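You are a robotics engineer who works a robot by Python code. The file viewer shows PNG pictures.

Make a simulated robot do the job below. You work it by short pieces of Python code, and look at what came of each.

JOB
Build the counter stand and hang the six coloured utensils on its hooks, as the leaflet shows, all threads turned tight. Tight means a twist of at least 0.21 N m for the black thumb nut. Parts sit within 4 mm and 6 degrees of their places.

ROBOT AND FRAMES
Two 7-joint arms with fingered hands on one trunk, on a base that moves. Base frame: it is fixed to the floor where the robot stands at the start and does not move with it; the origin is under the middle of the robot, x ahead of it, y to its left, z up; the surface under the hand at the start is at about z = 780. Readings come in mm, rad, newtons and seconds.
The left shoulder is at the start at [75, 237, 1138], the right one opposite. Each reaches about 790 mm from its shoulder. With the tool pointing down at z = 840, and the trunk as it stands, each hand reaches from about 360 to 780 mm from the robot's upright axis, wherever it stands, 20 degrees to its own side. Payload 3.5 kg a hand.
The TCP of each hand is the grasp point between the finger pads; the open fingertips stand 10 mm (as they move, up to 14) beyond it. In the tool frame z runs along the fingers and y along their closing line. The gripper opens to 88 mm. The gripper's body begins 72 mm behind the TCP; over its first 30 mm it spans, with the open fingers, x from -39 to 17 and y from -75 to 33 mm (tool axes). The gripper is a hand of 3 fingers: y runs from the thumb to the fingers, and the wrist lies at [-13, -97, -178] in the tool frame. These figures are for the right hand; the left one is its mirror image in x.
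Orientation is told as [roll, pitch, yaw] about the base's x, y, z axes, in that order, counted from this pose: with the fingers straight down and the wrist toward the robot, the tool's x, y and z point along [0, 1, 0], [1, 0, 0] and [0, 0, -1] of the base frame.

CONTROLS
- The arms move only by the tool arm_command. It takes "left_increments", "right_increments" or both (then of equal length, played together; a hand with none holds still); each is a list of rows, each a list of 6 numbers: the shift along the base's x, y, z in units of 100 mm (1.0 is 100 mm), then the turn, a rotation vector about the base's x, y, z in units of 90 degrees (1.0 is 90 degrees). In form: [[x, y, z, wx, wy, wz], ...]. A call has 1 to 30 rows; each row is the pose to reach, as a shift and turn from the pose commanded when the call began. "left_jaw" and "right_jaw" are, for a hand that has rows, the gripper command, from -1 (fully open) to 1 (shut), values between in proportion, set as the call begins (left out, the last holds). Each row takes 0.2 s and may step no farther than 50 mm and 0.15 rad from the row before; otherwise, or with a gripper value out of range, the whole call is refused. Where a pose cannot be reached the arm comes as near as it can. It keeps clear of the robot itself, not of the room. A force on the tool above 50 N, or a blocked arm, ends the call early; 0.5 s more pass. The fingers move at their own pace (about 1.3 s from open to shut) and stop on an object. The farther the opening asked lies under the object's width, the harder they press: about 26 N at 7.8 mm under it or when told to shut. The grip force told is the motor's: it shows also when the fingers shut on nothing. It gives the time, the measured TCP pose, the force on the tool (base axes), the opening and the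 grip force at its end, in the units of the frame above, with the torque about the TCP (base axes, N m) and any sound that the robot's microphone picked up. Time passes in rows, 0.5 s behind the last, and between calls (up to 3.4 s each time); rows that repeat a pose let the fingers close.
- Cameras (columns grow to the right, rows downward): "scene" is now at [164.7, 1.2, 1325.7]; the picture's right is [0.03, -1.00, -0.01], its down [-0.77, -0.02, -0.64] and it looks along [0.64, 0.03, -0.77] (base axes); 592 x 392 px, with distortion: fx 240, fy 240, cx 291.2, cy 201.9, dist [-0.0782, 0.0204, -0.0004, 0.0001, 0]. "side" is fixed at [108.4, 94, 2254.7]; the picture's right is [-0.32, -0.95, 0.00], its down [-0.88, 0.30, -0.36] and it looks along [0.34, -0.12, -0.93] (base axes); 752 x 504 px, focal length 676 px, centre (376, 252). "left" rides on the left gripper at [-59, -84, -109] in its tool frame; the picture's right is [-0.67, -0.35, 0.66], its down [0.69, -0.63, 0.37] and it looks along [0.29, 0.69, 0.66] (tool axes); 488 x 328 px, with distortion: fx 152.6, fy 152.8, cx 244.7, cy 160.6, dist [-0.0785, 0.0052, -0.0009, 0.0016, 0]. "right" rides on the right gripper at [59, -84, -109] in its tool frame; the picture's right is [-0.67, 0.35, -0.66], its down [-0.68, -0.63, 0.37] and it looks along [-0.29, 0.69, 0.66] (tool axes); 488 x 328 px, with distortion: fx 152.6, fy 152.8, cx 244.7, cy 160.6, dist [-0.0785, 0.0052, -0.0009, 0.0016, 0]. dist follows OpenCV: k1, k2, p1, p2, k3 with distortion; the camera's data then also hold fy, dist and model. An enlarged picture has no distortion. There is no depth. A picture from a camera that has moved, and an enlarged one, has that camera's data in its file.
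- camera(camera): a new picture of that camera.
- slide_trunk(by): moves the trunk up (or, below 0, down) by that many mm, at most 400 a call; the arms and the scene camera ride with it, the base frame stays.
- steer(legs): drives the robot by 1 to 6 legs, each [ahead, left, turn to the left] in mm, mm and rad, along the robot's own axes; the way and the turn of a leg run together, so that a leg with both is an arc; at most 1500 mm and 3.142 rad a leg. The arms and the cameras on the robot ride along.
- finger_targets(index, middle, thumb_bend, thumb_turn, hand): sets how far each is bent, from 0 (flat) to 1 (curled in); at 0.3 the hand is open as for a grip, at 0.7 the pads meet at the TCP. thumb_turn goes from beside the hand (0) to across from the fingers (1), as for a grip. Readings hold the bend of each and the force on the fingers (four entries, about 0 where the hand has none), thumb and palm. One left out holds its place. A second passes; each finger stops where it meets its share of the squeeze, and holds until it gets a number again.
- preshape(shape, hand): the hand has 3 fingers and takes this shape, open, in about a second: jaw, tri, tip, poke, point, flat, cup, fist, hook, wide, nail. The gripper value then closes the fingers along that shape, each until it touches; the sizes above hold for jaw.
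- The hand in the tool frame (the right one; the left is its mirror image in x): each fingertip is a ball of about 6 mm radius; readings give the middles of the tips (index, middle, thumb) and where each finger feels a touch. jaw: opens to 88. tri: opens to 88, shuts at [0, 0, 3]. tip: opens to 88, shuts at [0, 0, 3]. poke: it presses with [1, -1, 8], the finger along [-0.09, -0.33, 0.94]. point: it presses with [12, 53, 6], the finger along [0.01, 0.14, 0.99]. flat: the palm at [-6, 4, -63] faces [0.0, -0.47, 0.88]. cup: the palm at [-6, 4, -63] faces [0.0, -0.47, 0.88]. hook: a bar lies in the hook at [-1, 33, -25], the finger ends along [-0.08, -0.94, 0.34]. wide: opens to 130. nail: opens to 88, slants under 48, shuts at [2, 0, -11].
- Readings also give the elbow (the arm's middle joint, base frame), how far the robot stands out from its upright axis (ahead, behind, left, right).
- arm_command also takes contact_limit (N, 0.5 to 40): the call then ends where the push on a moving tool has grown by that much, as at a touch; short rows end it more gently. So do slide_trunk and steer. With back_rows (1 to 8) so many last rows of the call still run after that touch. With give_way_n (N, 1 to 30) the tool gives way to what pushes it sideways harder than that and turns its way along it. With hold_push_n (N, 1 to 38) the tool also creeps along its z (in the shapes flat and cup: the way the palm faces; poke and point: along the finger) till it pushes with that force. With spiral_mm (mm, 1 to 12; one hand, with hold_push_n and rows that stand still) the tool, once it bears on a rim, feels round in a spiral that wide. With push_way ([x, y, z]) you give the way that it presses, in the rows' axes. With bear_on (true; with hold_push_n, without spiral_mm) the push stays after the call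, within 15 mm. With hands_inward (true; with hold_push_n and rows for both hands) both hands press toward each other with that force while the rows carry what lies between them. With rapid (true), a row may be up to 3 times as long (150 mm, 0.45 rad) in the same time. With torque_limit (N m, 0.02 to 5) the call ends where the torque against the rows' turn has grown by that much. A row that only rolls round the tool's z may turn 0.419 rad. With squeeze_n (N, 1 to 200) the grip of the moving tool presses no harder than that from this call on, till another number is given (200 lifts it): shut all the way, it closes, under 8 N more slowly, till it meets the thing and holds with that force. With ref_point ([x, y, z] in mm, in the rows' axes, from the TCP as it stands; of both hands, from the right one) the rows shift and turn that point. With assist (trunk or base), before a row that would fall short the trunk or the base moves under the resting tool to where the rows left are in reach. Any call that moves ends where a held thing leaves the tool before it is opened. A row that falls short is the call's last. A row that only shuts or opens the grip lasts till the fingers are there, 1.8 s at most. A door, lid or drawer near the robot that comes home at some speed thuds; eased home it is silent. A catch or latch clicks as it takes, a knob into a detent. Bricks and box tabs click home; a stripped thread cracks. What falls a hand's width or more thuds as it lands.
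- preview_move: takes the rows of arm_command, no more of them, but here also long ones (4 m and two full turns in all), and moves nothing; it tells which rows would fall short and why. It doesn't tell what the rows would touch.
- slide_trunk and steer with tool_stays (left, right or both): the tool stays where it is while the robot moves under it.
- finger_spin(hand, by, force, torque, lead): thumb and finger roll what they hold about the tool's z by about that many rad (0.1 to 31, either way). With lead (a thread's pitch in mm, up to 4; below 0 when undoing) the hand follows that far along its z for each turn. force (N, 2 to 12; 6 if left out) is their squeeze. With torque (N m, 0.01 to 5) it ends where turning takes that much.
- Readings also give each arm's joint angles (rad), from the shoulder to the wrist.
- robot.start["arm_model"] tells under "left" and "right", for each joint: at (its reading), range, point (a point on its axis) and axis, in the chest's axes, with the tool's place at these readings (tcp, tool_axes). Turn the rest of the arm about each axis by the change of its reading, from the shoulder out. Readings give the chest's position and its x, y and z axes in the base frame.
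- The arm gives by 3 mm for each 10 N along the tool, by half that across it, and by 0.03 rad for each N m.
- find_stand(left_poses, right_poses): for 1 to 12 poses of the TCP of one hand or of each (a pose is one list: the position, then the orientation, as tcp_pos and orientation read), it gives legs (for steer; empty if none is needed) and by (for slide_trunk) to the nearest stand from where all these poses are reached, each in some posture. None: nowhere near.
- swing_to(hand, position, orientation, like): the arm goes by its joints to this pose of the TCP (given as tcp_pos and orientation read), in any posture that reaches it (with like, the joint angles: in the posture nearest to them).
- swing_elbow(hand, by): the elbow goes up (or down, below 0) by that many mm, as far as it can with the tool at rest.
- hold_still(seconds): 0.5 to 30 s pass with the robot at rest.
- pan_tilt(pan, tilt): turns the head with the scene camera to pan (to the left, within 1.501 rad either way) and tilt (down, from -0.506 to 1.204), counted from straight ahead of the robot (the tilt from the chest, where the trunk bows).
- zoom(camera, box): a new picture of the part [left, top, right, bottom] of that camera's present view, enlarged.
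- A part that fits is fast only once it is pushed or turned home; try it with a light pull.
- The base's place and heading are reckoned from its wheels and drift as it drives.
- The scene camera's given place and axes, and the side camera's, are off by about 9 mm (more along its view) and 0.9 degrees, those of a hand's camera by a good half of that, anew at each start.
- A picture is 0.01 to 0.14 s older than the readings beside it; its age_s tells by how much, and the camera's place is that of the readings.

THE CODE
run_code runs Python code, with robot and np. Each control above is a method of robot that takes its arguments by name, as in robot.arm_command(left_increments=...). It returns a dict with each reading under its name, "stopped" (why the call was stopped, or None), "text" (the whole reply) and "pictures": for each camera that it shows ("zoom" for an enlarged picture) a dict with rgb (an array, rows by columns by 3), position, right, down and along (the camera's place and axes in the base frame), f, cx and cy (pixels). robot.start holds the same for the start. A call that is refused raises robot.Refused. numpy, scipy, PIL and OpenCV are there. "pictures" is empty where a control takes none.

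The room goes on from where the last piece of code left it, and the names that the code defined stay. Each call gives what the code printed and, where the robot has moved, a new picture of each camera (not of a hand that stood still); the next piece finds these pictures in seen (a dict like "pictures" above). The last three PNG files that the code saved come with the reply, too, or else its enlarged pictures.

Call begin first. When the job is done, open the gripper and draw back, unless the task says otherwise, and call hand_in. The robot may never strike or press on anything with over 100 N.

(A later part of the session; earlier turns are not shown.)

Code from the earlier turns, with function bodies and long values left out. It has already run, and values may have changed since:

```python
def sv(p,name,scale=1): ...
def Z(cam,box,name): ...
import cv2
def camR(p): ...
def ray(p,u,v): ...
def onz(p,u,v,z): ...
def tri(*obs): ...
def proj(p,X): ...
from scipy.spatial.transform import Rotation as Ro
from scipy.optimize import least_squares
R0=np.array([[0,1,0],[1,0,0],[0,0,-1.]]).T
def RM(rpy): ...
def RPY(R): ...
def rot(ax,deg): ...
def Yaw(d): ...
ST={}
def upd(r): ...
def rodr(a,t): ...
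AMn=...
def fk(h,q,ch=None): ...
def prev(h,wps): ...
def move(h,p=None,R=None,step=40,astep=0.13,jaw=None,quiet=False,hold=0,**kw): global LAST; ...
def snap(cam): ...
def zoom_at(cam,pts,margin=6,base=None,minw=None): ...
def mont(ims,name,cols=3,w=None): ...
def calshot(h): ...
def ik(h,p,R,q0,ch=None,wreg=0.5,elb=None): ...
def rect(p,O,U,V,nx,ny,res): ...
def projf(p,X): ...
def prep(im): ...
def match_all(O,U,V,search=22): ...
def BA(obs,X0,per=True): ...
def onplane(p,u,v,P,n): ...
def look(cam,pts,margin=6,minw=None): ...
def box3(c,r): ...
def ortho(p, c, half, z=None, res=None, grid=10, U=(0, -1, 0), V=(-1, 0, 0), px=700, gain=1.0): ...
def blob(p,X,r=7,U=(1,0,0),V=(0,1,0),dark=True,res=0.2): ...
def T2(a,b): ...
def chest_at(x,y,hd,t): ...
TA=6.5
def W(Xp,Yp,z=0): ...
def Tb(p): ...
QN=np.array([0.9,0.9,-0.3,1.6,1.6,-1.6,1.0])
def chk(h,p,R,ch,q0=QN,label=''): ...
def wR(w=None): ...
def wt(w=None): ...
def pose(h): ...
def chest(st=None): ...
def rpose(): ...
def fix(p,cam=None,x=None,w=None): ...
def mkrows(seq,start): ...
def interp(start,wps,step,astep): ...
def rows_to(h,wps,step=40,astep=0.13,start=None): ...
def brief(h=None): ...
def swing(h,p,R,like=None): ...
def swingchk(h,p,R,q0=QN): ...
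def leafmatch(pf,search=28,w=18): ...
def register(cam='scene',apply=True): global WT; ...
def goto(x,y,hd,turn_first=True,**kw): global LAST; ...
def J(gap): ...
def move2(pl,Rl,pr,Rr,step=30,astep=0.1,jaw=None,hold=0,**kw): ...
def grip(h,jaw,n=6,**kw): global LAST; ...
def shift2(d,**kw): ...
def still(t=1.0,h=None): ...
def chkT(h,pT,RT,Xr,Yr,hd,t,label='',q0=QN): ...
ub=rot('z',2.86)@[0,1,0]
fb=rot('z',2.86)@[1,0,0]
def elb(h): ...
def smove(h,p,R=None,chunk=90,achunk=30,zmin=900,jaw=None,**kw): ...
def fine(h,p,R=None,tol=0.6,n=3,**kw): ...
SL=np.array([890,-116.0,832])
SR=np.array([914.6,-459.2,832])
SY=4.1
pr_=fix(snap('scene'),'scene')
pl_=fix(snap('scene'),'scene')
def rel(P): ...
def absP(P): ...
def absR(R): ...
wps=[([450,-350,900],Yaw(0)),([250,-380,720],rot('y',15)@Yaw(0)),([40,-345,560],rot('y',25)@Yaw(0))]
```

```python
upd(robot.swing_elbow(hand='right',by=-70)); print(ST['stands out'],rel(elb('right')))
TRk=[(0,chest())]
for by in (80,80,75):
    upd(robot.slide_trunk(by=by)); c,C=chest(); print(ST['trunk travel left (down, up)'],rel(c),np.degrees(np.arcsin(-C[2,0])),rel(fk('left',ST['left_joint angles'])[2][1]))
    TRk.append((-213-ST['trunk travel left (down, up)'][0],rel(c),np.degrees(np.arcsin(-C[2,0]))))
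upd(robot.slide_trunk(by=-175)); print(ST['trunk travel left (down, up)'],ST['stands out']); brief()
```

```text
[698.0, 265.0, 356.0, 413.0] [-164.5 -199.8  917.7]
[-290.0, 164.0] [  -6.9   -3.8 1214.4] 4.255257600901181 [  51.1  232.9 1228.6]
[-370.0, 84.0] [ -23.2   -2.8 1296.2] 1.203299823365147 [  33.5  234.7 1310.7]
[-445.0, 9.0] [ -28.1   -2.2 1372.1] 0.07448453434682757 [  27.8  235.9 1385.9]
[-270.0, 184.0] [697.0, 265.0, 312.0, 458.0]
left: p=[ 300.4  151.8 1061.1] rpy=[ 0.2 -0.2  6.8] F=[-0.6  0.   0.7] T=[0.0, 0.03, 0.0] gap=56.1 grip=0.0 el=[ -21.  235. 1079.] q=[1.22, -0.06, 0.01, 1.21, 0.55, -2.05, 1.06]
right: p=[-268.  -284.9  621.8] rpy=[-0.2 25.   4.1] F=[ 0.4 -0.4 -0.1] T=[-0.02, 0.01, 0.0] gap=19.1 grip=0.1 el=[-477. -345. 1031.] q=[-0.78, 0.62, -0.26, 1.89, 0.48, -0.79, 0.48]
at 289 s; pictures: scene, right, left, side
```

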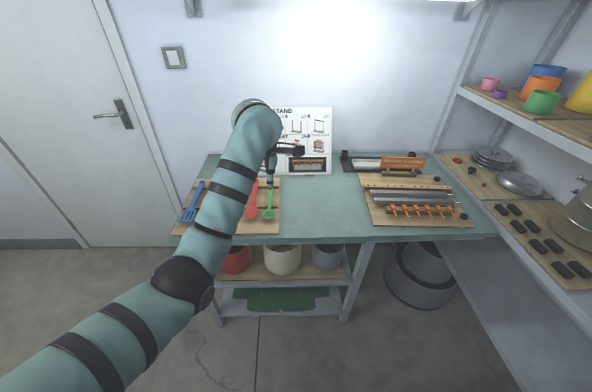

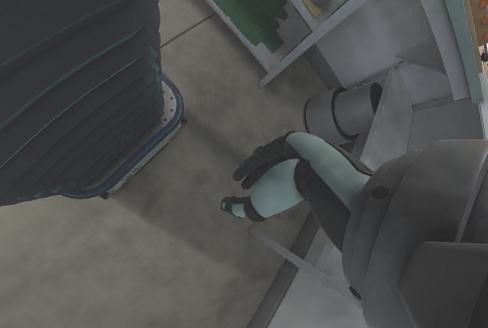

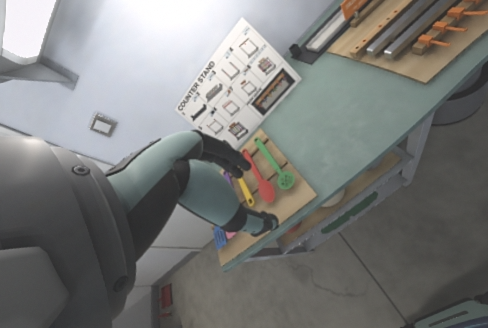

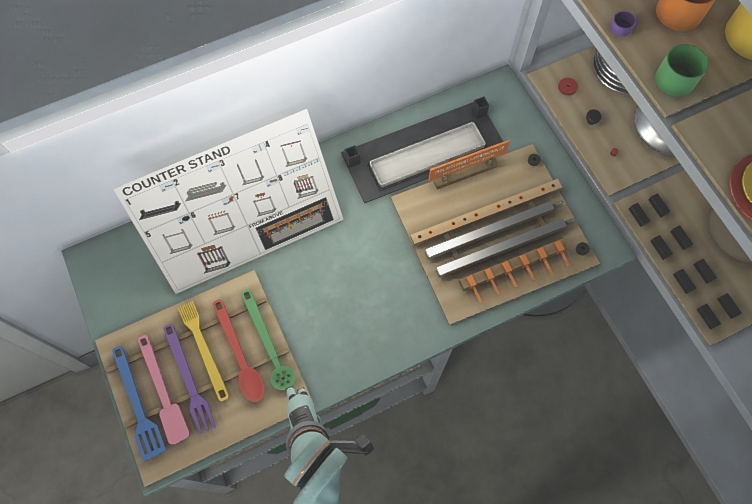

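```python
TTab=np.array([[-210,127,889.7,30.4],[-140,85.8,979.1,21.7],[-70,49.7,1061.4,14.65],[0,21.6,1135.4,9.03],[77,-5,1214.4,4.25],[157,-21,1296.2,1.2],[232,-26,1372.1,0.07]])
def chest_at(x,y,hd,t):
    cx,cz,pit=[np.interp(t,TTab[:,0],TTab[:,i]) for i in(1,2,3)]
    Rz=rot('z',hd); return np.array([x,y,0])+Rz@np.array([cx,0,cz]),Rz@rot('y',pit)
def chkW(h,p,R,Xr,Yr,hd,t,label='',q0=QN):
    c=W(Xr,Yr); return chk(h,p,R,chest_at(c[0],c[1],hd+TA,t),q0,label)
def Rpost(yaw,tilt): return rot('z',yaw)@rot('x',-90+tilt)@R0
print(Rpost(0,15).T)
PF=np.array([554.5,-372,806]); PB=np.array([603.5,-364,806])
for st in[(60,-280,-45,40),(70,-300,-40,40),(80,-280,-55,40),(40,-250,-30,20)]:
    print('--',st)
    chkW('left',PF,rot('z',2.86)@rot('x',15)@R0,*st,'pickF'); chkW('left',PB,rot('z',2.86)@rot('x',15)@R0,*st,'pickB')
    chkW('left',SR+[0,0,135],Rpost(SY,15),*st,'insR'); chkW('left',SL+[0,0,135],Rpost(SY+90,15),*st,'insL')
```

```text
[[ 0.   0.3 -1. ]
 [ 1.   0.   0. ]
 [ 0.  -1.  -0.3]]
-- (60, -280, -45, 40)
pickF left err 0.1 q [0.35, 0.16, -0.43, 1.87, 0.55, -2.56, 1.97] elbow(T) [ 356. -194.  888.] marg 0.31
pickB left err 0.1 q [0.45, 0.33, -0.44, 1.79, 0.7, -2.48, 1.99] elbow(T) [ 409. -184.  908.] marg 0.38
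insR left err 0.1 q [0.91, 0.56, 0.05, 0.69, 1.59, -0.49, 0.46] elbow(T) [ 522. -234. 1026.] marg 0.65
insL left err 0.2 q [0.51, 0.38, 0.38, 1.42, -0.57, -1.47, 2.95] elbow(T) [ 446. -175.  930.] marg 0.05
-- (70, -300, -40, 40)
pickF left err 0.1 q [0.36, 0.15, -0.51, 1.88, 0.54, -2.55, 1.95] elbow(T) [ 354. -194.  888.] marg 0.31
pickB left err 0.1 q [0.47, 0.3, -0.51, 1.8, 0.69, -2.47, 1.98] elbow(T) [ 407. -185.  908.] marg 0.39
insR left err 0.1 q [0.95, 0.49, 0.02, 0.68, 1.59, -0.5, 0.45] elbow(T) [ 520. -237. 1027.] marg 0.64
insL left err 0.2 q [0.54, 0.35, 0.3, 1.41, -0.56, -1.47, 2.95] elbow(T) [ 445. -176.  931.] marg 0.05
-- (80, -280, -55, 40)
pickF left err 13.5 q [0.5, 0.78, -0.83, 2.08, 1.49, -2.81, 2.95] elbow(T) [ 533. -187.  970.] marg 0.05
pickB left err 0.1 q [0.23, 0.27, -0.24, 1.99, 0.58, -2.55, 1.94] elbow(T) [ 400. -193.  885.] marg 0.32
insR left err 0.0 q [0.56, 0.66, 0.23, 1.13, 1.25, -0.54, 0.93] elbow(T) [ 536. -212.  976.] marg 1.06
insL left err 0.1 q [0.26, 0.43, 0.51, 1.66, -0.43, -1.58, 2.95] elbow(T) [ 458. -165.  911.] marg 0.05
-- (40, -250, -30, 20)
pickF left err 0.1 q [0.75, 0.08, -0.67, 1.52, 0.7, -2.47, 2.02] elbow(T) [ 366. -184.  915.] marg 0.39
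pickB left err 0.1 q [0.88, 0.22, -0.74, 1.41, 0.81, -2.31, 1.99] elbow(T) [ 412. -176.  946.] marg 0.55
insR left err 47.8 q [1.37, 0.27, -0.18, 0.19, 1.86, -0.32, 0.1] elbow(T) [ 474. -229. 1088.] marg 0.16
insL left err 0.8 q [0.99, 0.09, 0.5, 0.96, -1.08, -1.22, 2.95] elbow(T) [ 424. -203.  974.] marg 0.05
at 289 s; pictures: none, as the robot has not moved
```

```python
def ikbest(h,p,R,ch,seeds=None,zmin=900):
    m=AMn[h]['rng']; mid=m.mean(1); half=(m[:,1]-m[:,0])/2; out=[]
    for q0 in seeds or [QN,[0.8,1.2,-0.8,1.5,0.5,-1.2,2.0],[1.2,0.9,-1.2,1.5,2.0,-1.8,1.5],[0.8,0.8,-0.3,1.4,-1.5,1.2,1.0],[0.8,0.8,-0.3,1.4,2.5,1.2,-1.0]]:
        def f(q):
            P,Q,pts,_=fk(h,q,ch); return np.concatenate([P-p,200*Ro.from_matrix(Q@R.T).as_rotvec(),3*((q-mid)/half)**3,[0.05*max(0,zmin-pts[3][2])]])
        s_=least_squares(f,np.clip(q0,m[:,0]+.06,m[:,1]-.06),bounds=(m[:,0]+.05,m[:,1]-.05),max_nfev=60); q=s_.x
        out.append((s_.cost,q,np.linalg.norm(s_.fun[:6])))
    out.sort(key=lambda x:x[0]); return out
def chk2(label,p,R,Xr,Yr,hd,t,h='left',n=1):
    c=W(Xr,Yr); ch=chest_at(c[0],c[1],hd+TA,t); m=AMn[h]['rng']; last=None;k=0
    for cost,q,e in ikbest(h,np.array(p,float),R,ch):
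        if last is not None and np.abs(q-last).max()<0.2: continue
        last=q; k+=1
        print(label,'err %.1f'%e,np.round(q,2).tolist(),'el',Tb(fk(h,q,ch)[2][3]).round(),'marg %.2f'%min((q-m[:,0]).min(),(m[:,1]-q).min()))
        if k>=n: break
for st in[(60,-280,-45,40),(20,-270,-30,20),(70,-240,-20,0)]:
    print('--',st)
    for tilt in(0,12):
        chk2(f'pickB{tilt}',PB,rot('z',2.86)@rot('x',tilt)@R0,*st)
        chk2(f'insR{tilt}',SR+[0,0,160],Rpost(SY,tilt),*st); chk2(f'insL{tilt}',SL+[0,0,160],Rpost(SY+90,tilt),*st,n=2)
```

```text
-- (60, -280, -45, 40)
pickB0 err 0.0 [0.31, 0.34, -0.33, 1.94, 0.53, -2.14, 1.83] el [ 388. -148.  896.] marg 0.58
insR0 err 0.0 [1.0, 0.35, 0.77, 0.6, 1.56, -0.74, 0.09] el [ 502. -278. 1024.] marg 0.56
insL0 err 0.0 [0.49, 0.37, 0.36, 1.38, 1.55, 1.34, -0.69] el [ 441. -172.  926.] marg 0.77
insL0 err 1.0 [0.77, 0.0, 0.99, 1.4, -1.55, -0.75, 2.95] el [ 405. -289.  942.] marg 0.05
pickB12 err 0.0 [0.36, 0.16, -0.27, 1.82, 0.38, -2.29, 1.68] el [ 361. -195.  890.] marg 0.56
insR12 err 0.0 [0.93, 0.43, 0.42, 0.76, 1.32, -0.66, 0.5] el [ 508. -256. 1018.] marg 0.72
insL12 err 0.0 [0.55, 0.32, 0.47, 1.46, 1.67, 1.39, -1.05] el [ 441. -194.  929.] marg 0.72
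insL12 err 0.1 [0.81, 0.01, 0.98, 1.47, -1.21, -0.89, 2.56] el [ 411. -296.  950.] marg 0.41
-- (20, -270, -30, 20)
pickB0 err 0.0 [0.67, 0.24, -0.5, 1.61, 0.57, -2.01, 1.74] el [ 365. -151.  910.] marg 0.65
insR0 err 56.7 [1.43, 0.39, -1.57, 0.2, 0.89, 0.4, 2.27] el [ 460. -237. 1084.] marg 0.16
insL0 err 0.0 [0.96, 0.29, 0.15, 0.82, 1.44, 1.28, -0.46] el [ 432. -178.  982.] marg 0.70
insL0 err 23.3 [1.04, -0.01, 0.85, 1.05, -1.57, -0.79, 2.95] el [ 394. -244.  978.] marg 0.05
pickB12 err 0.0 [0.73, 0.14, -0.49, 1.48, 0.51, -2.18, 1.69] el [ 359. -188.  916.] marg 0.54
insR12 err 50.2 [1.47, 0.4, -1.58, 0.2, 0.46, 0.3, 2.62] el [ 463. -239. 1097.] marg 0.16
insL12 err 0.0 [0.98, 0.26, 0.26, 0.92, 1.58, 1.31, -0.82] el [ 431. -187.  984.] marg 0.66
insL12 err 0.1 [1.08, 0.07, 0.73, 0.93, -1.34, -1.03, 2.92] el [ 413. -236.  993.] marg 0.08
-- (70, -240, -20, 0)
pickB0 err 0.0 [0.95, 0.16, -0.86, 1.51, 0.8, -2.11, 2.04] el [ 428. -131.  932.] marg 0.56
insR0 err 58.3 [1.54, 0.15, -1.5, 0.2, 0.91, 0.3, 2.2] el [ 472. -207. 1073.] marg 0.16
insL0 err 0.0 [1.07, 0.2, -0.25, 0.86, 1.57, 1.56, -0.58] el [ 463. -129.  973.] marg 0.60
insL0 err 24.3 [1.1, -0.24, 0.69, 1.09, -1.57, -0.9, 2.95] el [ 401. -215.  963.] marg 0.05
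pickB12 err 0.0 [1.45, 0.26, -1.46, 1.36, 1.38, -1.99, 2.35] el [ 487. -172. 1056.] marg 0.65
insR12 err 52.7 [1.6, 0.16, -1.65, 0.2, 0.53, 0.2, 2.65] el [ 475. -209. 1087.] marg 0.16
insL12 err 0.0 [1.09, 0.18, -0.15, 0.94, 1.67, 1.61, -0.89] el [ 463. -135.  976.] marg 0.58
insL12 err 0.2 [1.16, -0.15, 0.56, 0.95, -1.32, -1.18, 2.95] el [ 424. -206.  979.] marg 0.05
at 289 s; pictures: none, as the robot has not moved
```

```python
upd(robot.slide_trunk(by=-17))
move('left',absP([470,300,1040]),absR(Yaw(15)))
def gotoT(Xr,Yr,hd,**kw):
    c=W(Xr,Yr); r=goto(c[0],c[1],hd+TA,**kw); c=rpose(); print(' table frame',Tb([c[0],c[1],0])[:2],c[2]-TA); return r
gotoT(-60,-250,-47)
upd(robot.pan_tilt(pan=1.1,tilt=0.55)); upd(robot.hold_still(seconds=0.5)); register()
gotoT(70,-285,-47)
upd(robot.pan_tilt(pan=1.2,tilt=0.6)); upd(robot.hold_still(seconds=0.5)); register(); brief()
```

```text
left: p=[ 116.3  394.3 1039.1] rpy=[-0.1  0.2 19.4] F=[-1.2  0.2  0.1] T=[-0.01, -0.04, 0.0] gap=56.1 grip=0.1 el=[-72. 239. 982.] q=[0.93, -0.17, 0.62, 2.18, 0.81, -2.88, 0.89]
robot [ -38.7 -246.   -40.3] None [531.0, 263.0, 346.0, 460.0]
 table frame [ -66.3 -240. ] -46.81954655634123
register n 80 WT [ 2.7 -3.6 -3.1] nuis [-0.  -0.  -0.1 -0.  -0.1  0.1] res 0.03
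robot [  98.3 -273.2  -40.3] None [530.0, 247.0, 346.0, 460.0]
 table frame [  66.8 -282.5] -46.78686441142011
register n 80 WT [ 5.2 -4.2 -3.9] nuis [-0.  -0.  -0.1 -0.1 -0.2  0.3] res 0.03
left: p=[ 659.6 -352.2 1040.4] rpy=[ -0.1   0.  -25.5] F=[ 0.4 -0.9  0.3] T=[0.04, 0.0, 0.02] gap=56.1 grip=0.0 el=[ 421. -328.  980.] q=[0.93, -0.17, 0.62, 2.18, 0.81, -2.88, 0.89]
right: p=[ -91.  -565.4  603.4] rpy=[ -0.3  25.2 -40.7] F=[-0.1 -0.5 -0.4] T=[-0.01, 0.0, -0.02] gap=19.1 grip=0.1 el=[-279. -463. 1012.] q=[-0.78, 0.63, -0.26, 1.89, 0.47, -0.78, 0.5]
at 303 s; pictures: scene, right, left, side, 472_zoom.png, 477_zoom.png
```

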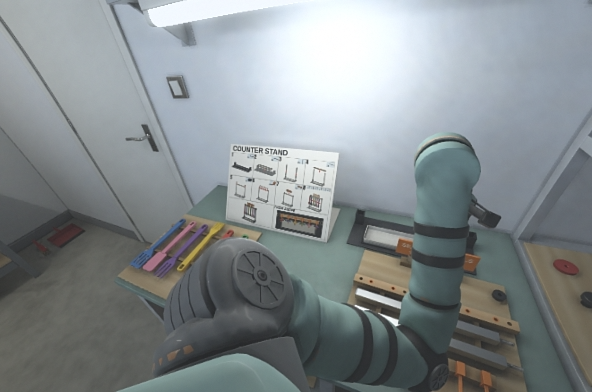

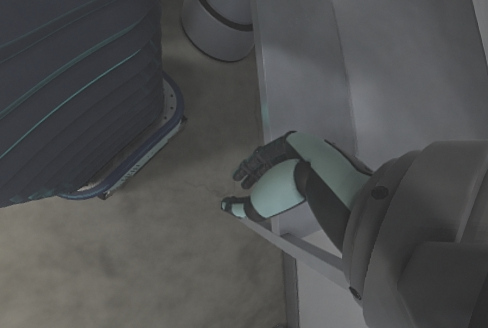

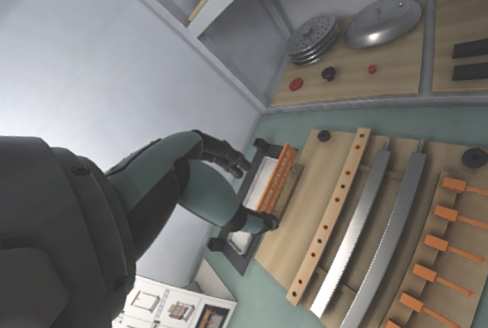

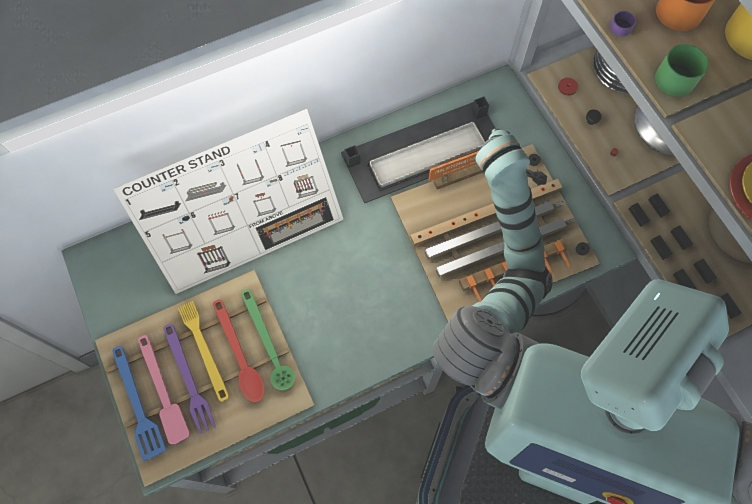

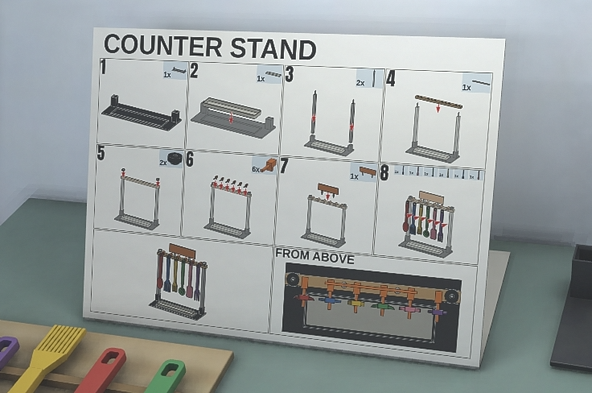

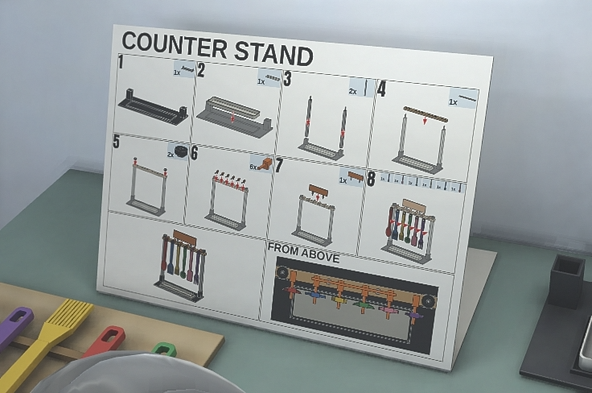

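```python
def family(h,p,R,q0=None,targets=None):
    ch=chest(); m=AMn[h]['rng']; out=[]
    for q3 in targets or np.arange(-1.6,1.3,0.4):
        qq=np.array(q0 if q0 is not None else QN,float); qq[2]=q3
        def f(q):
            P,Q,pts,_=fk(h,q,ch); return np.concatenate([P-p,200*Ro.from_matrix(Q@R.T).as_rotvec(),[10*(q[2]-q3)],0.1*(q-qq)])
        s_=least_squares(f,np.clip(qq,m[:,0]+.06,m[:,1]-.06),bounds=(m[:,0]+.03,m[:,1]-.03),max_nfev=80); q=s_.x
        print('err %.1f'%np.linalg.norm(s_.fun[:6]),np.round(q,2).tolist(),'el(T)',Tb(fk(h,q,ch)[2][3]).round(),'marg %.2f'%min((q-m[:,0]).min(),(m[:,1]-q).min())); out.append(q)
    return out
family('left',PB,Yaw(2.86),[0.6,0.5,-0.5,1.9,0.8,-2.2,2.0],[-1.4,-1.1,-.8,-.5,-.2]); print()
family('left',PB+[0,0,100],Yaw(2.86),[0.6,0.5,-0.5,1.9,0.8,-2.2,2.0],[-1.4,-1.1,-.8,-.5,-.2]); print()
family('left',PF,Yaw(2.86),[0.6,0.5,-0.5,1.9,0.8,-2.2,2.0],[-1.4,-1.1,-.8,-.5,-.2]);
```

```text
err 0.0 [1.0, 1.03, -1.4, 2.02, 1.13, -1.9, 2.74] el(T) [ 573. -168. 1090.] marg 0.26
err 0.0 [0.77, 0.97, -1.1, 2.02, 1.08, -2.04, 2.62] el(T) [ 552. -144. 1040.] marg 0.38
err 0.0 [0.54, 0.82, -0.8, 2.01, 0.98, -2.16, 2.44] el(T) [ 515. -129.  985.] marg 0.51
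err 0.0 [0.35, 0.57, -0.5, 2.0, 0.76, -2.21, 2.14] el(T) [ 449. -130.  924.] marg 0.52
err 0.0 [0.22, 0.19, -0.2, 1.99, 0.36, -2.09, 1.64] el(T) [ 352. -167.  880.] marg 0.53

err 0.0 [1.25, 1.18, -1.4, 2.21, 1.45, -2.02, 2.8] el(T) [ 587. -165. 1164.] marg 0.20
err 0.0 [1.0, 1.12, -1.1, 2.2, 1.47, -2.22, 2.77] el(T) [ 579. -150. 1113.] marg 0.23
err 0.0 [0.77, 0.98, -0.8, 2.19, 1.49, -2.47, 2.74] el(T) [ 558. -142. 1052.] marg 0.27
err 0.0 [0.56, 0.73, -0.5, 2.18, 1.47, -2.78, 2.66] el(T) [ 509. -149.  976.] marg 0.08
err 0.0 [0.41, 0.31, -0.2, 2.17, 1.03, -2.8, 2.16] el(T) [ 414. -192.  905.] marg 0.06

err 0.0 [0.98, 0.94, -1.4, 2.11, 1.21, -2.12, 2.94] el(T) [ 565. -185. 1068.] marg 0.06
err 0.0 [0.72, 0.87, -1.1, 2.1, 1.15, -2.28, 2.81] el(T) [ 538. -157. 1014.] marg 0.20
err 0.0 [0.48, 0.7, -0.8, 2.09, 1.01, -2.39, 2.58] el(T) [ 487. -138.  954.] marg 0.42
err 0.0 [0.26, 0.4, -0.5, 2.08, 0.66, -2.35, 2.15] el(T) [ 400. -140.  896.] marg 0.43
err 0.0 [0.1, -0.06, -0.2, 2.07, 0.09, -2.02, 1.47] el(T) [ 275. -188.  872.] marg 0.35
at 303 s; pictures: none, as the robot has not moved
```

```python
PBb=np.array([595,-193.5,805.7]); PFb=np.array([546,-201.5,805.7])
PG=PBb-197*ub
q=swingchk('left',PG+[10,0,110],Yaw(2.86),[0.8,1.0,-0.9,2.1,1.4,-2.3,2.6])
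swing('left',PG+[10,0,110],Yaw(2.86),q)
smove('left',PG+[0,0,35],Yaw(2.86),jaw=J(32),chunk=45)
fine('left',PG+[0,0,35],Yaw(2.86))
upd(robot.pan_tilt(pan=0.75,tilt=0.65)); upd(robot.hold_still(seconds=0.5))
a=look('left',box3(PG,50)); mont([a,ortho(a,PG+[0,0,10],60,px=480,U=-ub,V=-fb)],'a.png',2); print(ST['left_fingertips'])
```

```text
[0.91, 0.98, -0.9, 2.1, 1.51, -2.39, 2.72] 0.015275567021641352
  tcp [ 658. -349. 1040.] el [ 419. -327.  980.] wr [ 577. -296. 1218.]
  tcp [ 669. -392. 1103.] el [ 462. -299.  985.] wr [ 555. -321. 1256.]
  tcp [ 656. -435. 1133.] el [ 499. -267.  995.] wr [ 530. -351. 1268.]
  tcp [ 633. -470. 1120.] el [ 531. -231. 1009.] wr [ 508. -381. 1252.]
  tcp [ 616. -480. 1069.] el [ 556. -191. 1027.] wr [ 498. -401. 1213.]
  tcp [ 610. -456.  994.] el [ 573. -148. 1049.] wr [ 501. -404. 1157.]
  tcp [ 615. -390.  916.] el [ 583. -103. 1075.] wr [ 517. -382. 1093.]
left: p=[ 615.5 -388.7  916.1] rpy=[ 0.  -0.1  2.9] F=[-0.5  0.2  0.1] T=[0.0, -0.03, -0.01] gap=56.1 grip=0.0 el=[ 586. -104. 1080.] q=[0.92, 1.0, -0.92, 2.12, 1.52, -2.38, 2.73]
left: p=[ 606.9 -388.5  841.5] rpy=[0.2 0.1 2.9] F=[ 0.1  0.1 -0.1] T=[0.02, -0.03, 0.0] gap=29.0 grip=0.0 el=[ 567. -101. 1034.] q=[0.79, 0.91, -0.99, 2.02, 1.22, -2.21, 2.63]
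left: p=[ 606.1 -389.9  840.4] rpy=[-0.2 -0.1  2.8] F=[ 0.3  0.6 -0.5] T=[0.03, -0.01, 0.03] gap=29.0 grip=0.0 el=[ 565. -100. 1038.] q=[0.79, 0.91, -0.99, 2.03, 1.21, -2.2, 2.63]
[[-4.6, 21.6, 3.9], [10.9, 22.7, 2.4], [0.3, -21.5, 2.8]]
at 311 s; pictures: scene, left, side, a.png
```

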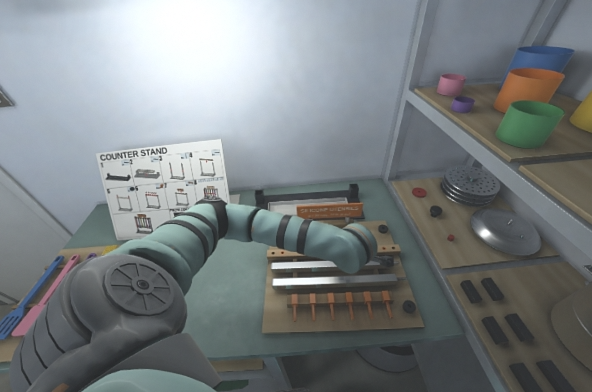

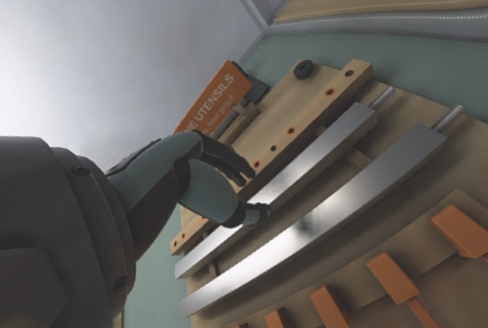

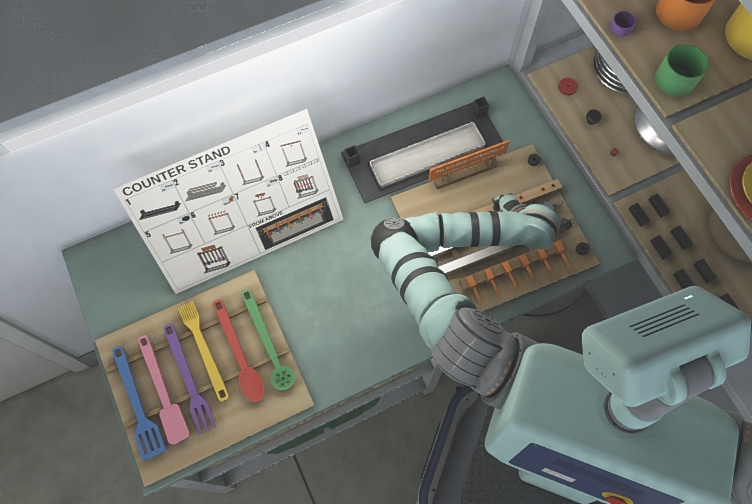

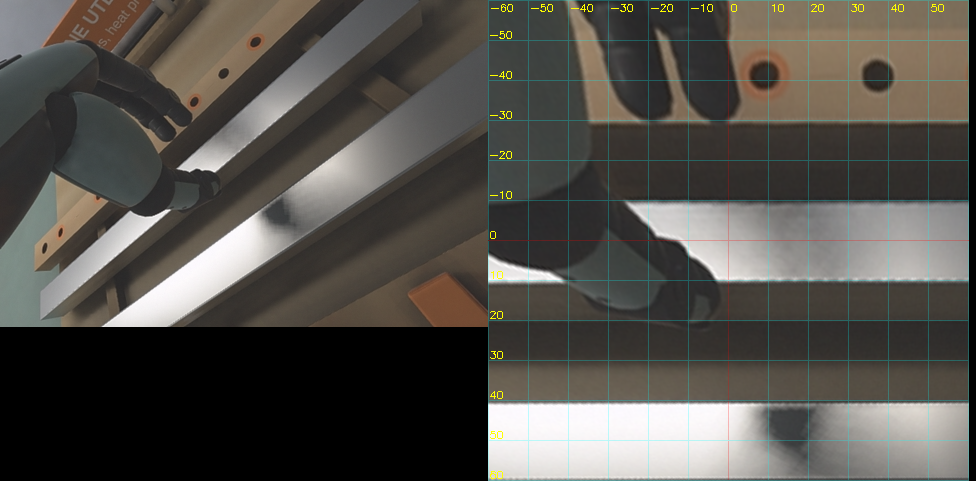

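```python
r=move('left',PG-1.5*fb+[0,0,3],Yaw(2.86),jaw=J(27),step=6,contact_limit=4)
if not r['stopped']:
    grip('left',1.0,6,squeeze_n=200)
    p,R=pose('left')
    move('left',p+[0,0,14],R,step=4,contact_limit=12)
    still(1,'left')
    a=look('scene',[PBb+[0,20,30],PBb-360*ub]); b=look('left',box3(PG,50));mont([a,b],'a.png',2,700)
```

```text
left: p=[ 602.1 -392.2  808.8] rpy=[-0.   0.2  2.8] F=[-0.4  0.4 -0.1] T=[-0.02, -0.02, -0.02] gap=25.4 grip=0.0 el=[ 559. -103. 1020.] q=[0.76, 0.87, -1.02, 1.96, 1.1, -2.11, 2.59]
left: p=[ 602.3 -391.9  808.5] rpy=[0.  0.2 2.9] F=[-0.2  0.6 -0.3] T=[0.01, 0.02, 0.0] gap=12.9 grip=25.8 el=[ 559. -102. 1020.] q=[0.75, 0.87, -1.02, 1.96, 1.1, -2.11, 2.59]
   tips [[-3.6, 13.5, 3.2], [9.8, 14.3, 2.4], [0.4, -13.0, 1.7]] ff [16.2, 8.5, 0.0, 0.0, 24.6, 0.0] [('left_touch', [[-4.1, 10.5, 3.0], [9.0, 10.6, 3.7], [0.1, -9.4, 1.2]])]
left: p=[ 604.4 -390.7  820.6] rpy=[-0.1  0.2  2.9] F=[ 0.7 -0.5 -2. ] T=[0.0, -0.01, 0.0] gap=12.8 grip=26.5 el=[ 561. -102. 1023.] q=[0.76, 0.88, -1.0, 1.99, 1.14, -2.15, 2.61]
left meanF [-0.13, 0.02, -1.8] F [-0.2, -0.5, -2.7] T [-0.03, 0.0, 0.0] ff [16.8, 7.8, 0.0, 0.0, 24.4, 0.0] touch [[-3.9, 11.1, 3.1], [8.5, 11.0, 2.9], [0.5, -8.4, 1.8]]
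at 316 s; pictures: scene, left, side, a.png
```

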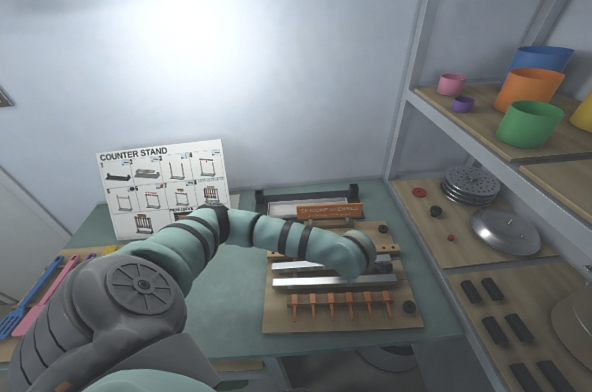

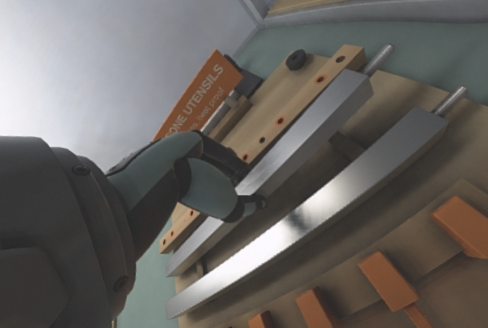

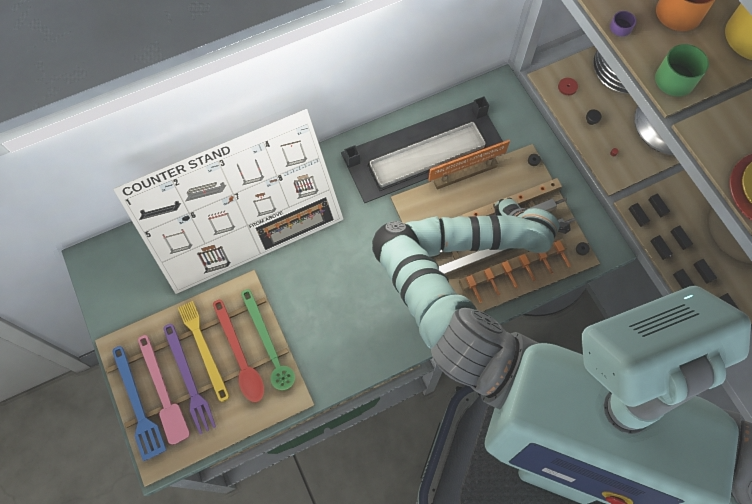

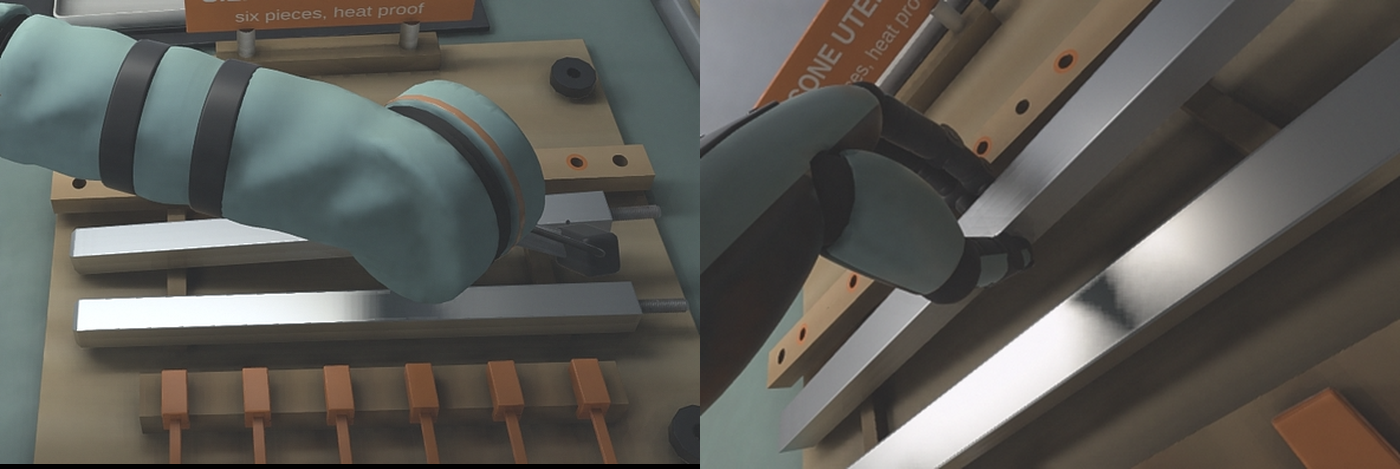

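```python
p,R=pose('left')
move('left',p+[0,0,45],R,step=8,contact_limit=8)
still(1,'left')
a=look('scene',[PBb+[0,20,60],PBb-360*ub+[0,0,70],PBb]); b=look('left',box3(PG+[0,120,40],70)); c=look('left',box3(PG+[0,-130,70],40));mont([a,b,c],'a.png',2,750)
Vpost=(a,b,c)
```

```text
left: p=[ 601.6 -391.4  866.6] rpy=[0.2 0.2 2.8] F=[-0.8  1.5 -2.2] T=[-0.07, -0.01, 0.01] gap=12.8 grip=26.0 el=[ 570. -105. 1046.] q=[0.82, 0.92, -0.94, 2.08, 1.34, -2.32, 2.7]
left meanF [-0.16, 0.27, -1.89] F [-0.5, 1.0, -1.4] T [-0.03, 0.04, -0.02] ff [16.6, 8.2, 0.1, 0.1, 24.7, 0.1] touch [[-4.1, 10.4, 3.3], [9.1, 11.3, 3.0], [-0.4, -8.9, 1.8]]
at 320 s; pictures: scene, left, side, a.png
```

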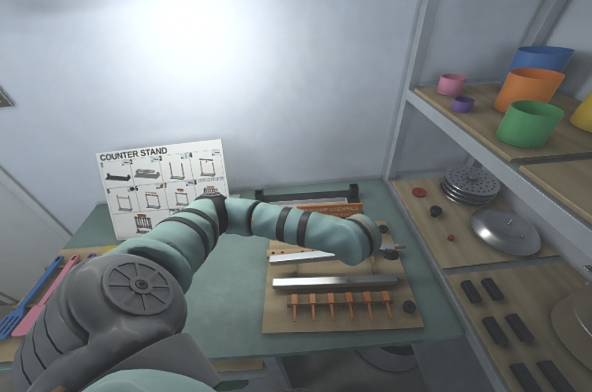

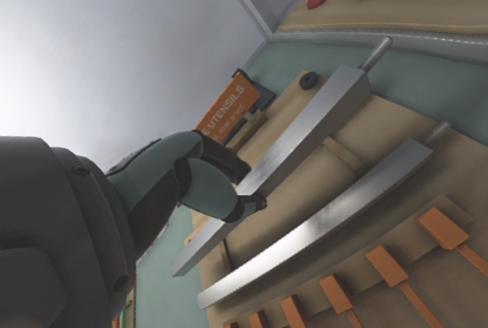

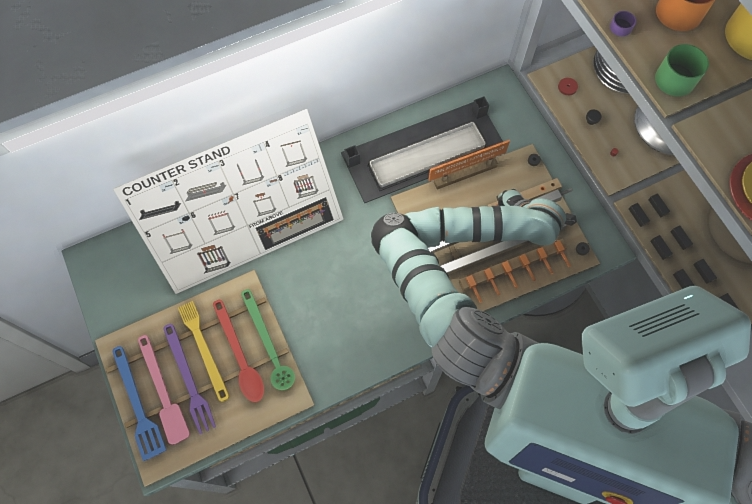

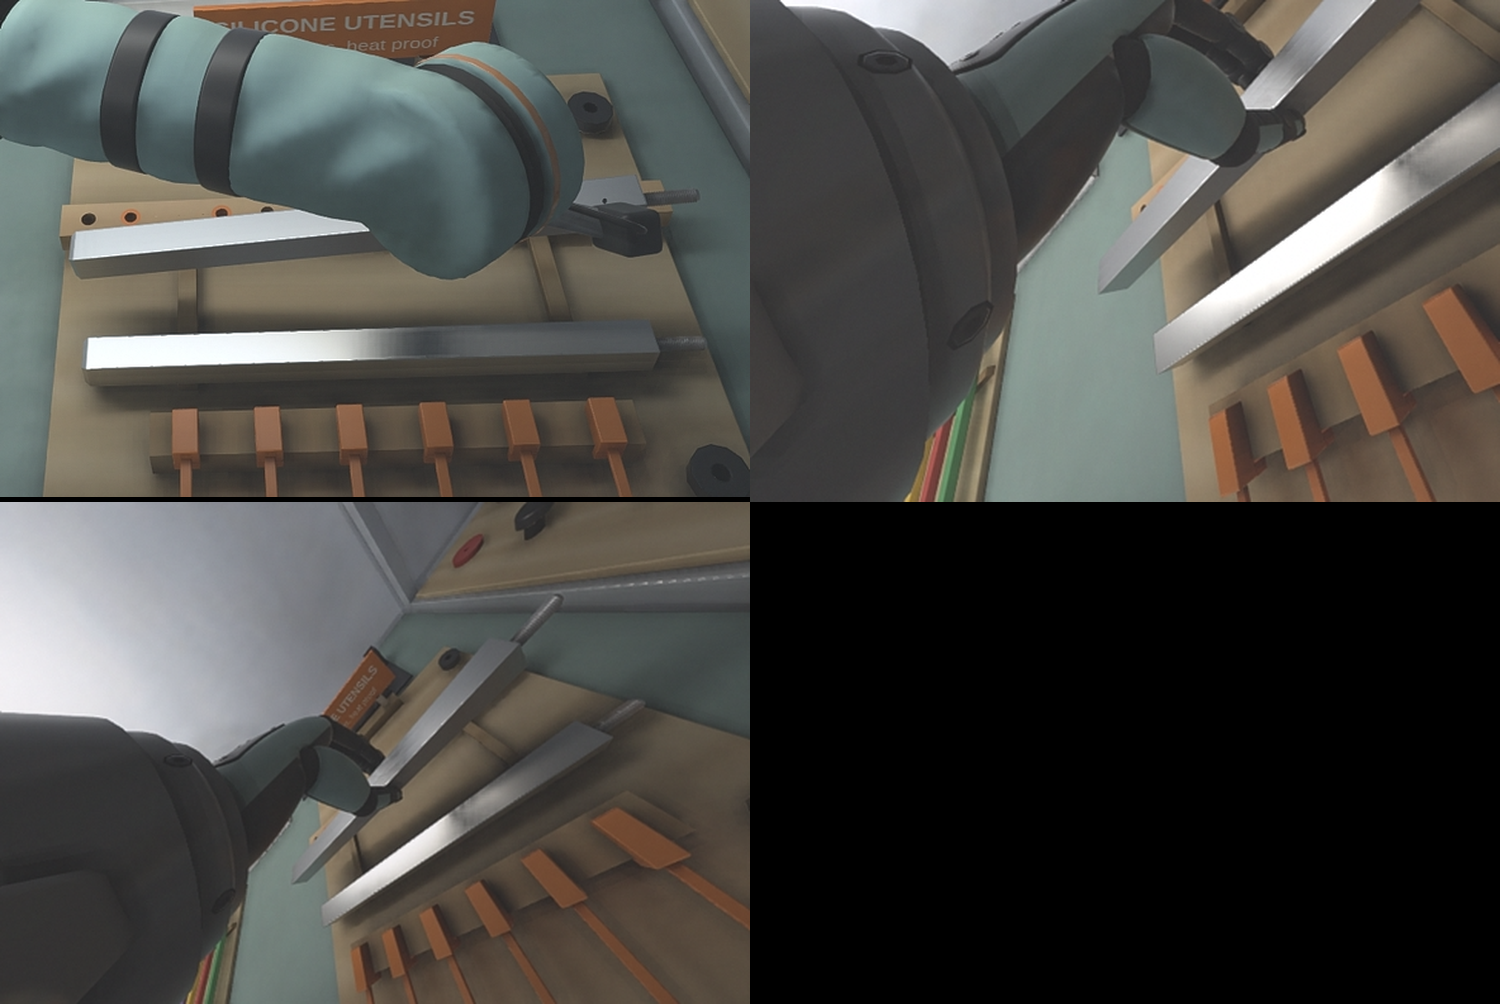

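```python
wps=[([640,-400,940],rot('z',3)@rot('x',-12)@R0),([670,-410,1030],rot('z',3)@rot('x',-38)@R0),([720,-425,1115],rot('z',3)@rot('x',-65)@R0),([800,-440,1125],Rpost(SY,5)),(SR+[0,0,290],Rpost(SY,5)),(SR+[0,0,222],Rpost(SY,5))]
t=prev('left',wps); print(t)
if t.startswith('every'):
    for p,R in wps:
        r=smove('left',p,R,step=25,astep=0.09)
        if r['stopped']: break
upd(robot.pan_tilt(pan=0.6,tilt=0.45)); still(1,'left')
```

```text
every row is in reach
left fingertips at the last pose, as now bent (base frame): [[925.0, -453.0, 1059.0], [926.0, -452.0, 1047.0], [899.0, -454.0, 1055.0]]
left: p=[ 640.5 -400.5  940. ] rpy=[-12.   -0.2   3.2] F=[-0.5 -0.8 -1.6] T=[-0.05, 0.0, -0.06] gap=12.6 grip=25.8 el=[ 581.  -75. 1082.] q=[0.83, 1.06, -0.75, 2.14, 1.31, -2.11, 2.56]
left: p=[ 669.4 -408.9 1030.9] rpy=[-38.    0.5   2.6] F=[-0.2  0.2 -2.7] T=[0.01, -0.01, -0.02] gap=12.1 grip=25.4 el=[ 572.  -14. 1103.] q=[0.66, 1.23, -0.44, 2.21, 1.14, -1.59, 2.43]
left: p=[ 720.2 -422.7 1117.3] rpy=[-65.1  -0.3   2.9] F=[-0.3  0.1 -2.3] T=[-0.02, 0.05, 0.03] gap=12.0 grip=26.1 el=[ 554.    4. 1082.] q=[0.52, 1.19, -0.17, 2.1, 0.93, -1.1, 2.34]
left: p=[ 798.6 -442.6 1122.4] rpy=[-85.1   0.1   4.1] F=[-0.4  0.  -1.9] T=[0.03, -0.03, 0.02] gap=12.8 grip=25.6 el=[ 547.  -42. 1030.] q=[0.55, 0.95, -0.13, 1.76, 0.68, -0.62, 2.17]
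left: p=[ 914.3 -461.4 1123.4] rpy=[-85.1   0.1   4.2] F=[-0.6  0.6 -2.7] T=[-0.04, -0.03, 0.0] gap=12.8 grip=25.8 el=[ 599.  -92. 1132.] q=[1.04, 1.13, -0.79, 1.13, 1.12, -0.09, 1.82]
left: p=[ 914.2 -459.8 1053.8] rpy=[-85.1  -0.1   4.1] F=[-0.3  0.6 -2.1] T=[0.0, 0.01, 0.03] gap=12.7 grip=25.7 el=[ 595.  -99. 1102.] q=[0.98, 1.05, -0.86, 1.04, 1.07, 0.08, 1.76]
left meanF [-0.07, 0.15, -1.79] F [0.0, -0.8, -1.8] T [0.03, -0.03, -0.04] ff [16.1, 10.1, 0.1, 0.1, 25.8, 0.0] touch [[-3.1, 9.3, 2.8], [8.2, 10.0, 2.9], [1.9, -10.0, 1.8]]
at 333 s; pictures: scene, left, side
```

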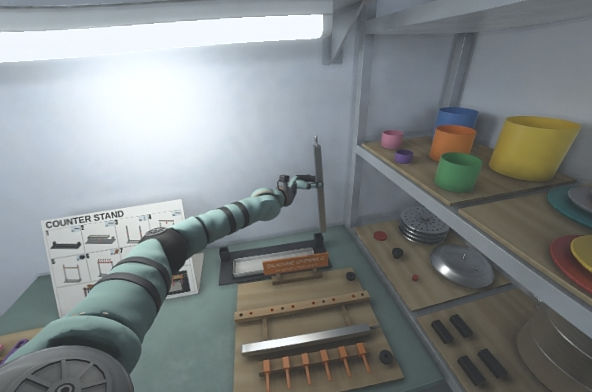

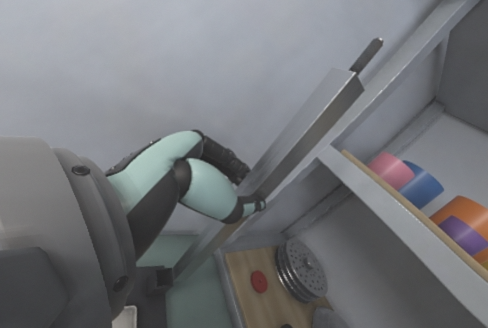

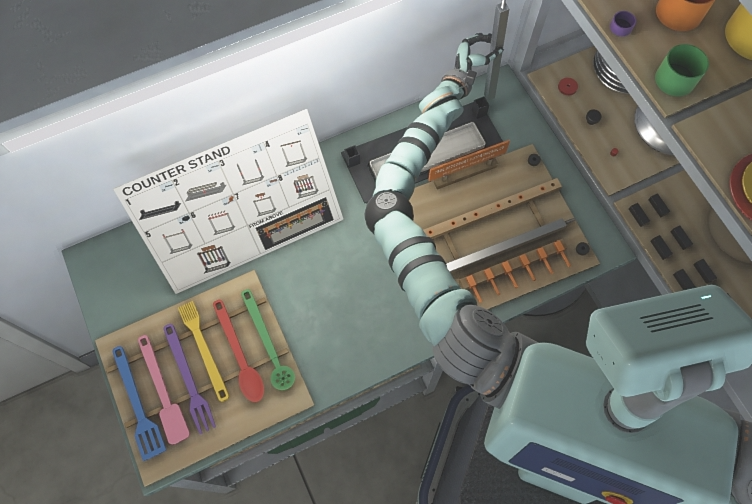

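```python
def boxedges(lo,hi):
    c=np.array([[x,y,z] for x in(lo[0],hi[0]) for y in(lo[1],hi[1]) for z in(lo[2],hi[2])],float)
    return [(c[i],c[j]) for i in range(8) for j in range(i+1,8) if bin(i^j).count('1')==1]
def draw(p,items,scale=1.5,gain=1.5,ticks=True):
    im=np.asarray(p['rgb']).astype(float); im=(255*(im/255)**(1/gain)).astype(np.uint8)
    im=cv2.resize(im,None,fx=scale,fy=scale,interpolation=cv2.INTER_CUBIC); ov=im.copy()
    for edges,T,R,col in items:
        for a,b in edges:
            X=np.array(T)+(np.linspace(a,b,6))@np.array(R).T
            if ((X-p['position'])@p['along']).min()<5: continue
            uv=(projf(p,X)+0.5)*scale-0.5
            if np.abs(uv).max()<1e5: cv2.polylines(ov,[np.round(uv*16).astype(np.int32)],False,col,1,cv2.LINE_AA,4)
    return cv2.addWeighted(im,0.45,ov,0.55,0)
POST=boxedges([-10,-10,2],[10,10,320])+[(np.array([0,0,320.]),np.array([0,0,350.]))]
SOCK=boxedges([-14,-14,-46],[14,14,0])
RS=rot('z',SY)
def postviews(T,cams=('scene','left','side')):
    V={}
    for c in cams:
        V[c+'B']=look(c,box3(T+[0,0,0],[28,28,32]) if False else np.array([T+[i*22,j*22,k] for i in(-1,1) for j in(-1,1) for k in(-35,30)]),2)
        if c!='side': V[c+'T']=look(c,np.array([T+[i*22,j*22,k] for i in(-1,1) for j in(-1,1) for k in(295,355)]),2)
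    return V
Tp=SR+[0,0,24]
VP=postviews(Tp)
mont([draw(v,[(POST,Tp,RS,(255,0,0)),(SOCK,SR,RS,(0,255,0))],scale=660/v['rgb'].shape[1]) for v in VP.values()],'a.png',3); print(list(VP))
```

```text
['sceneB', 'sceneT', 'leftB', 'leftT', 'sideB']
at 333 s; pictures: a.png
```

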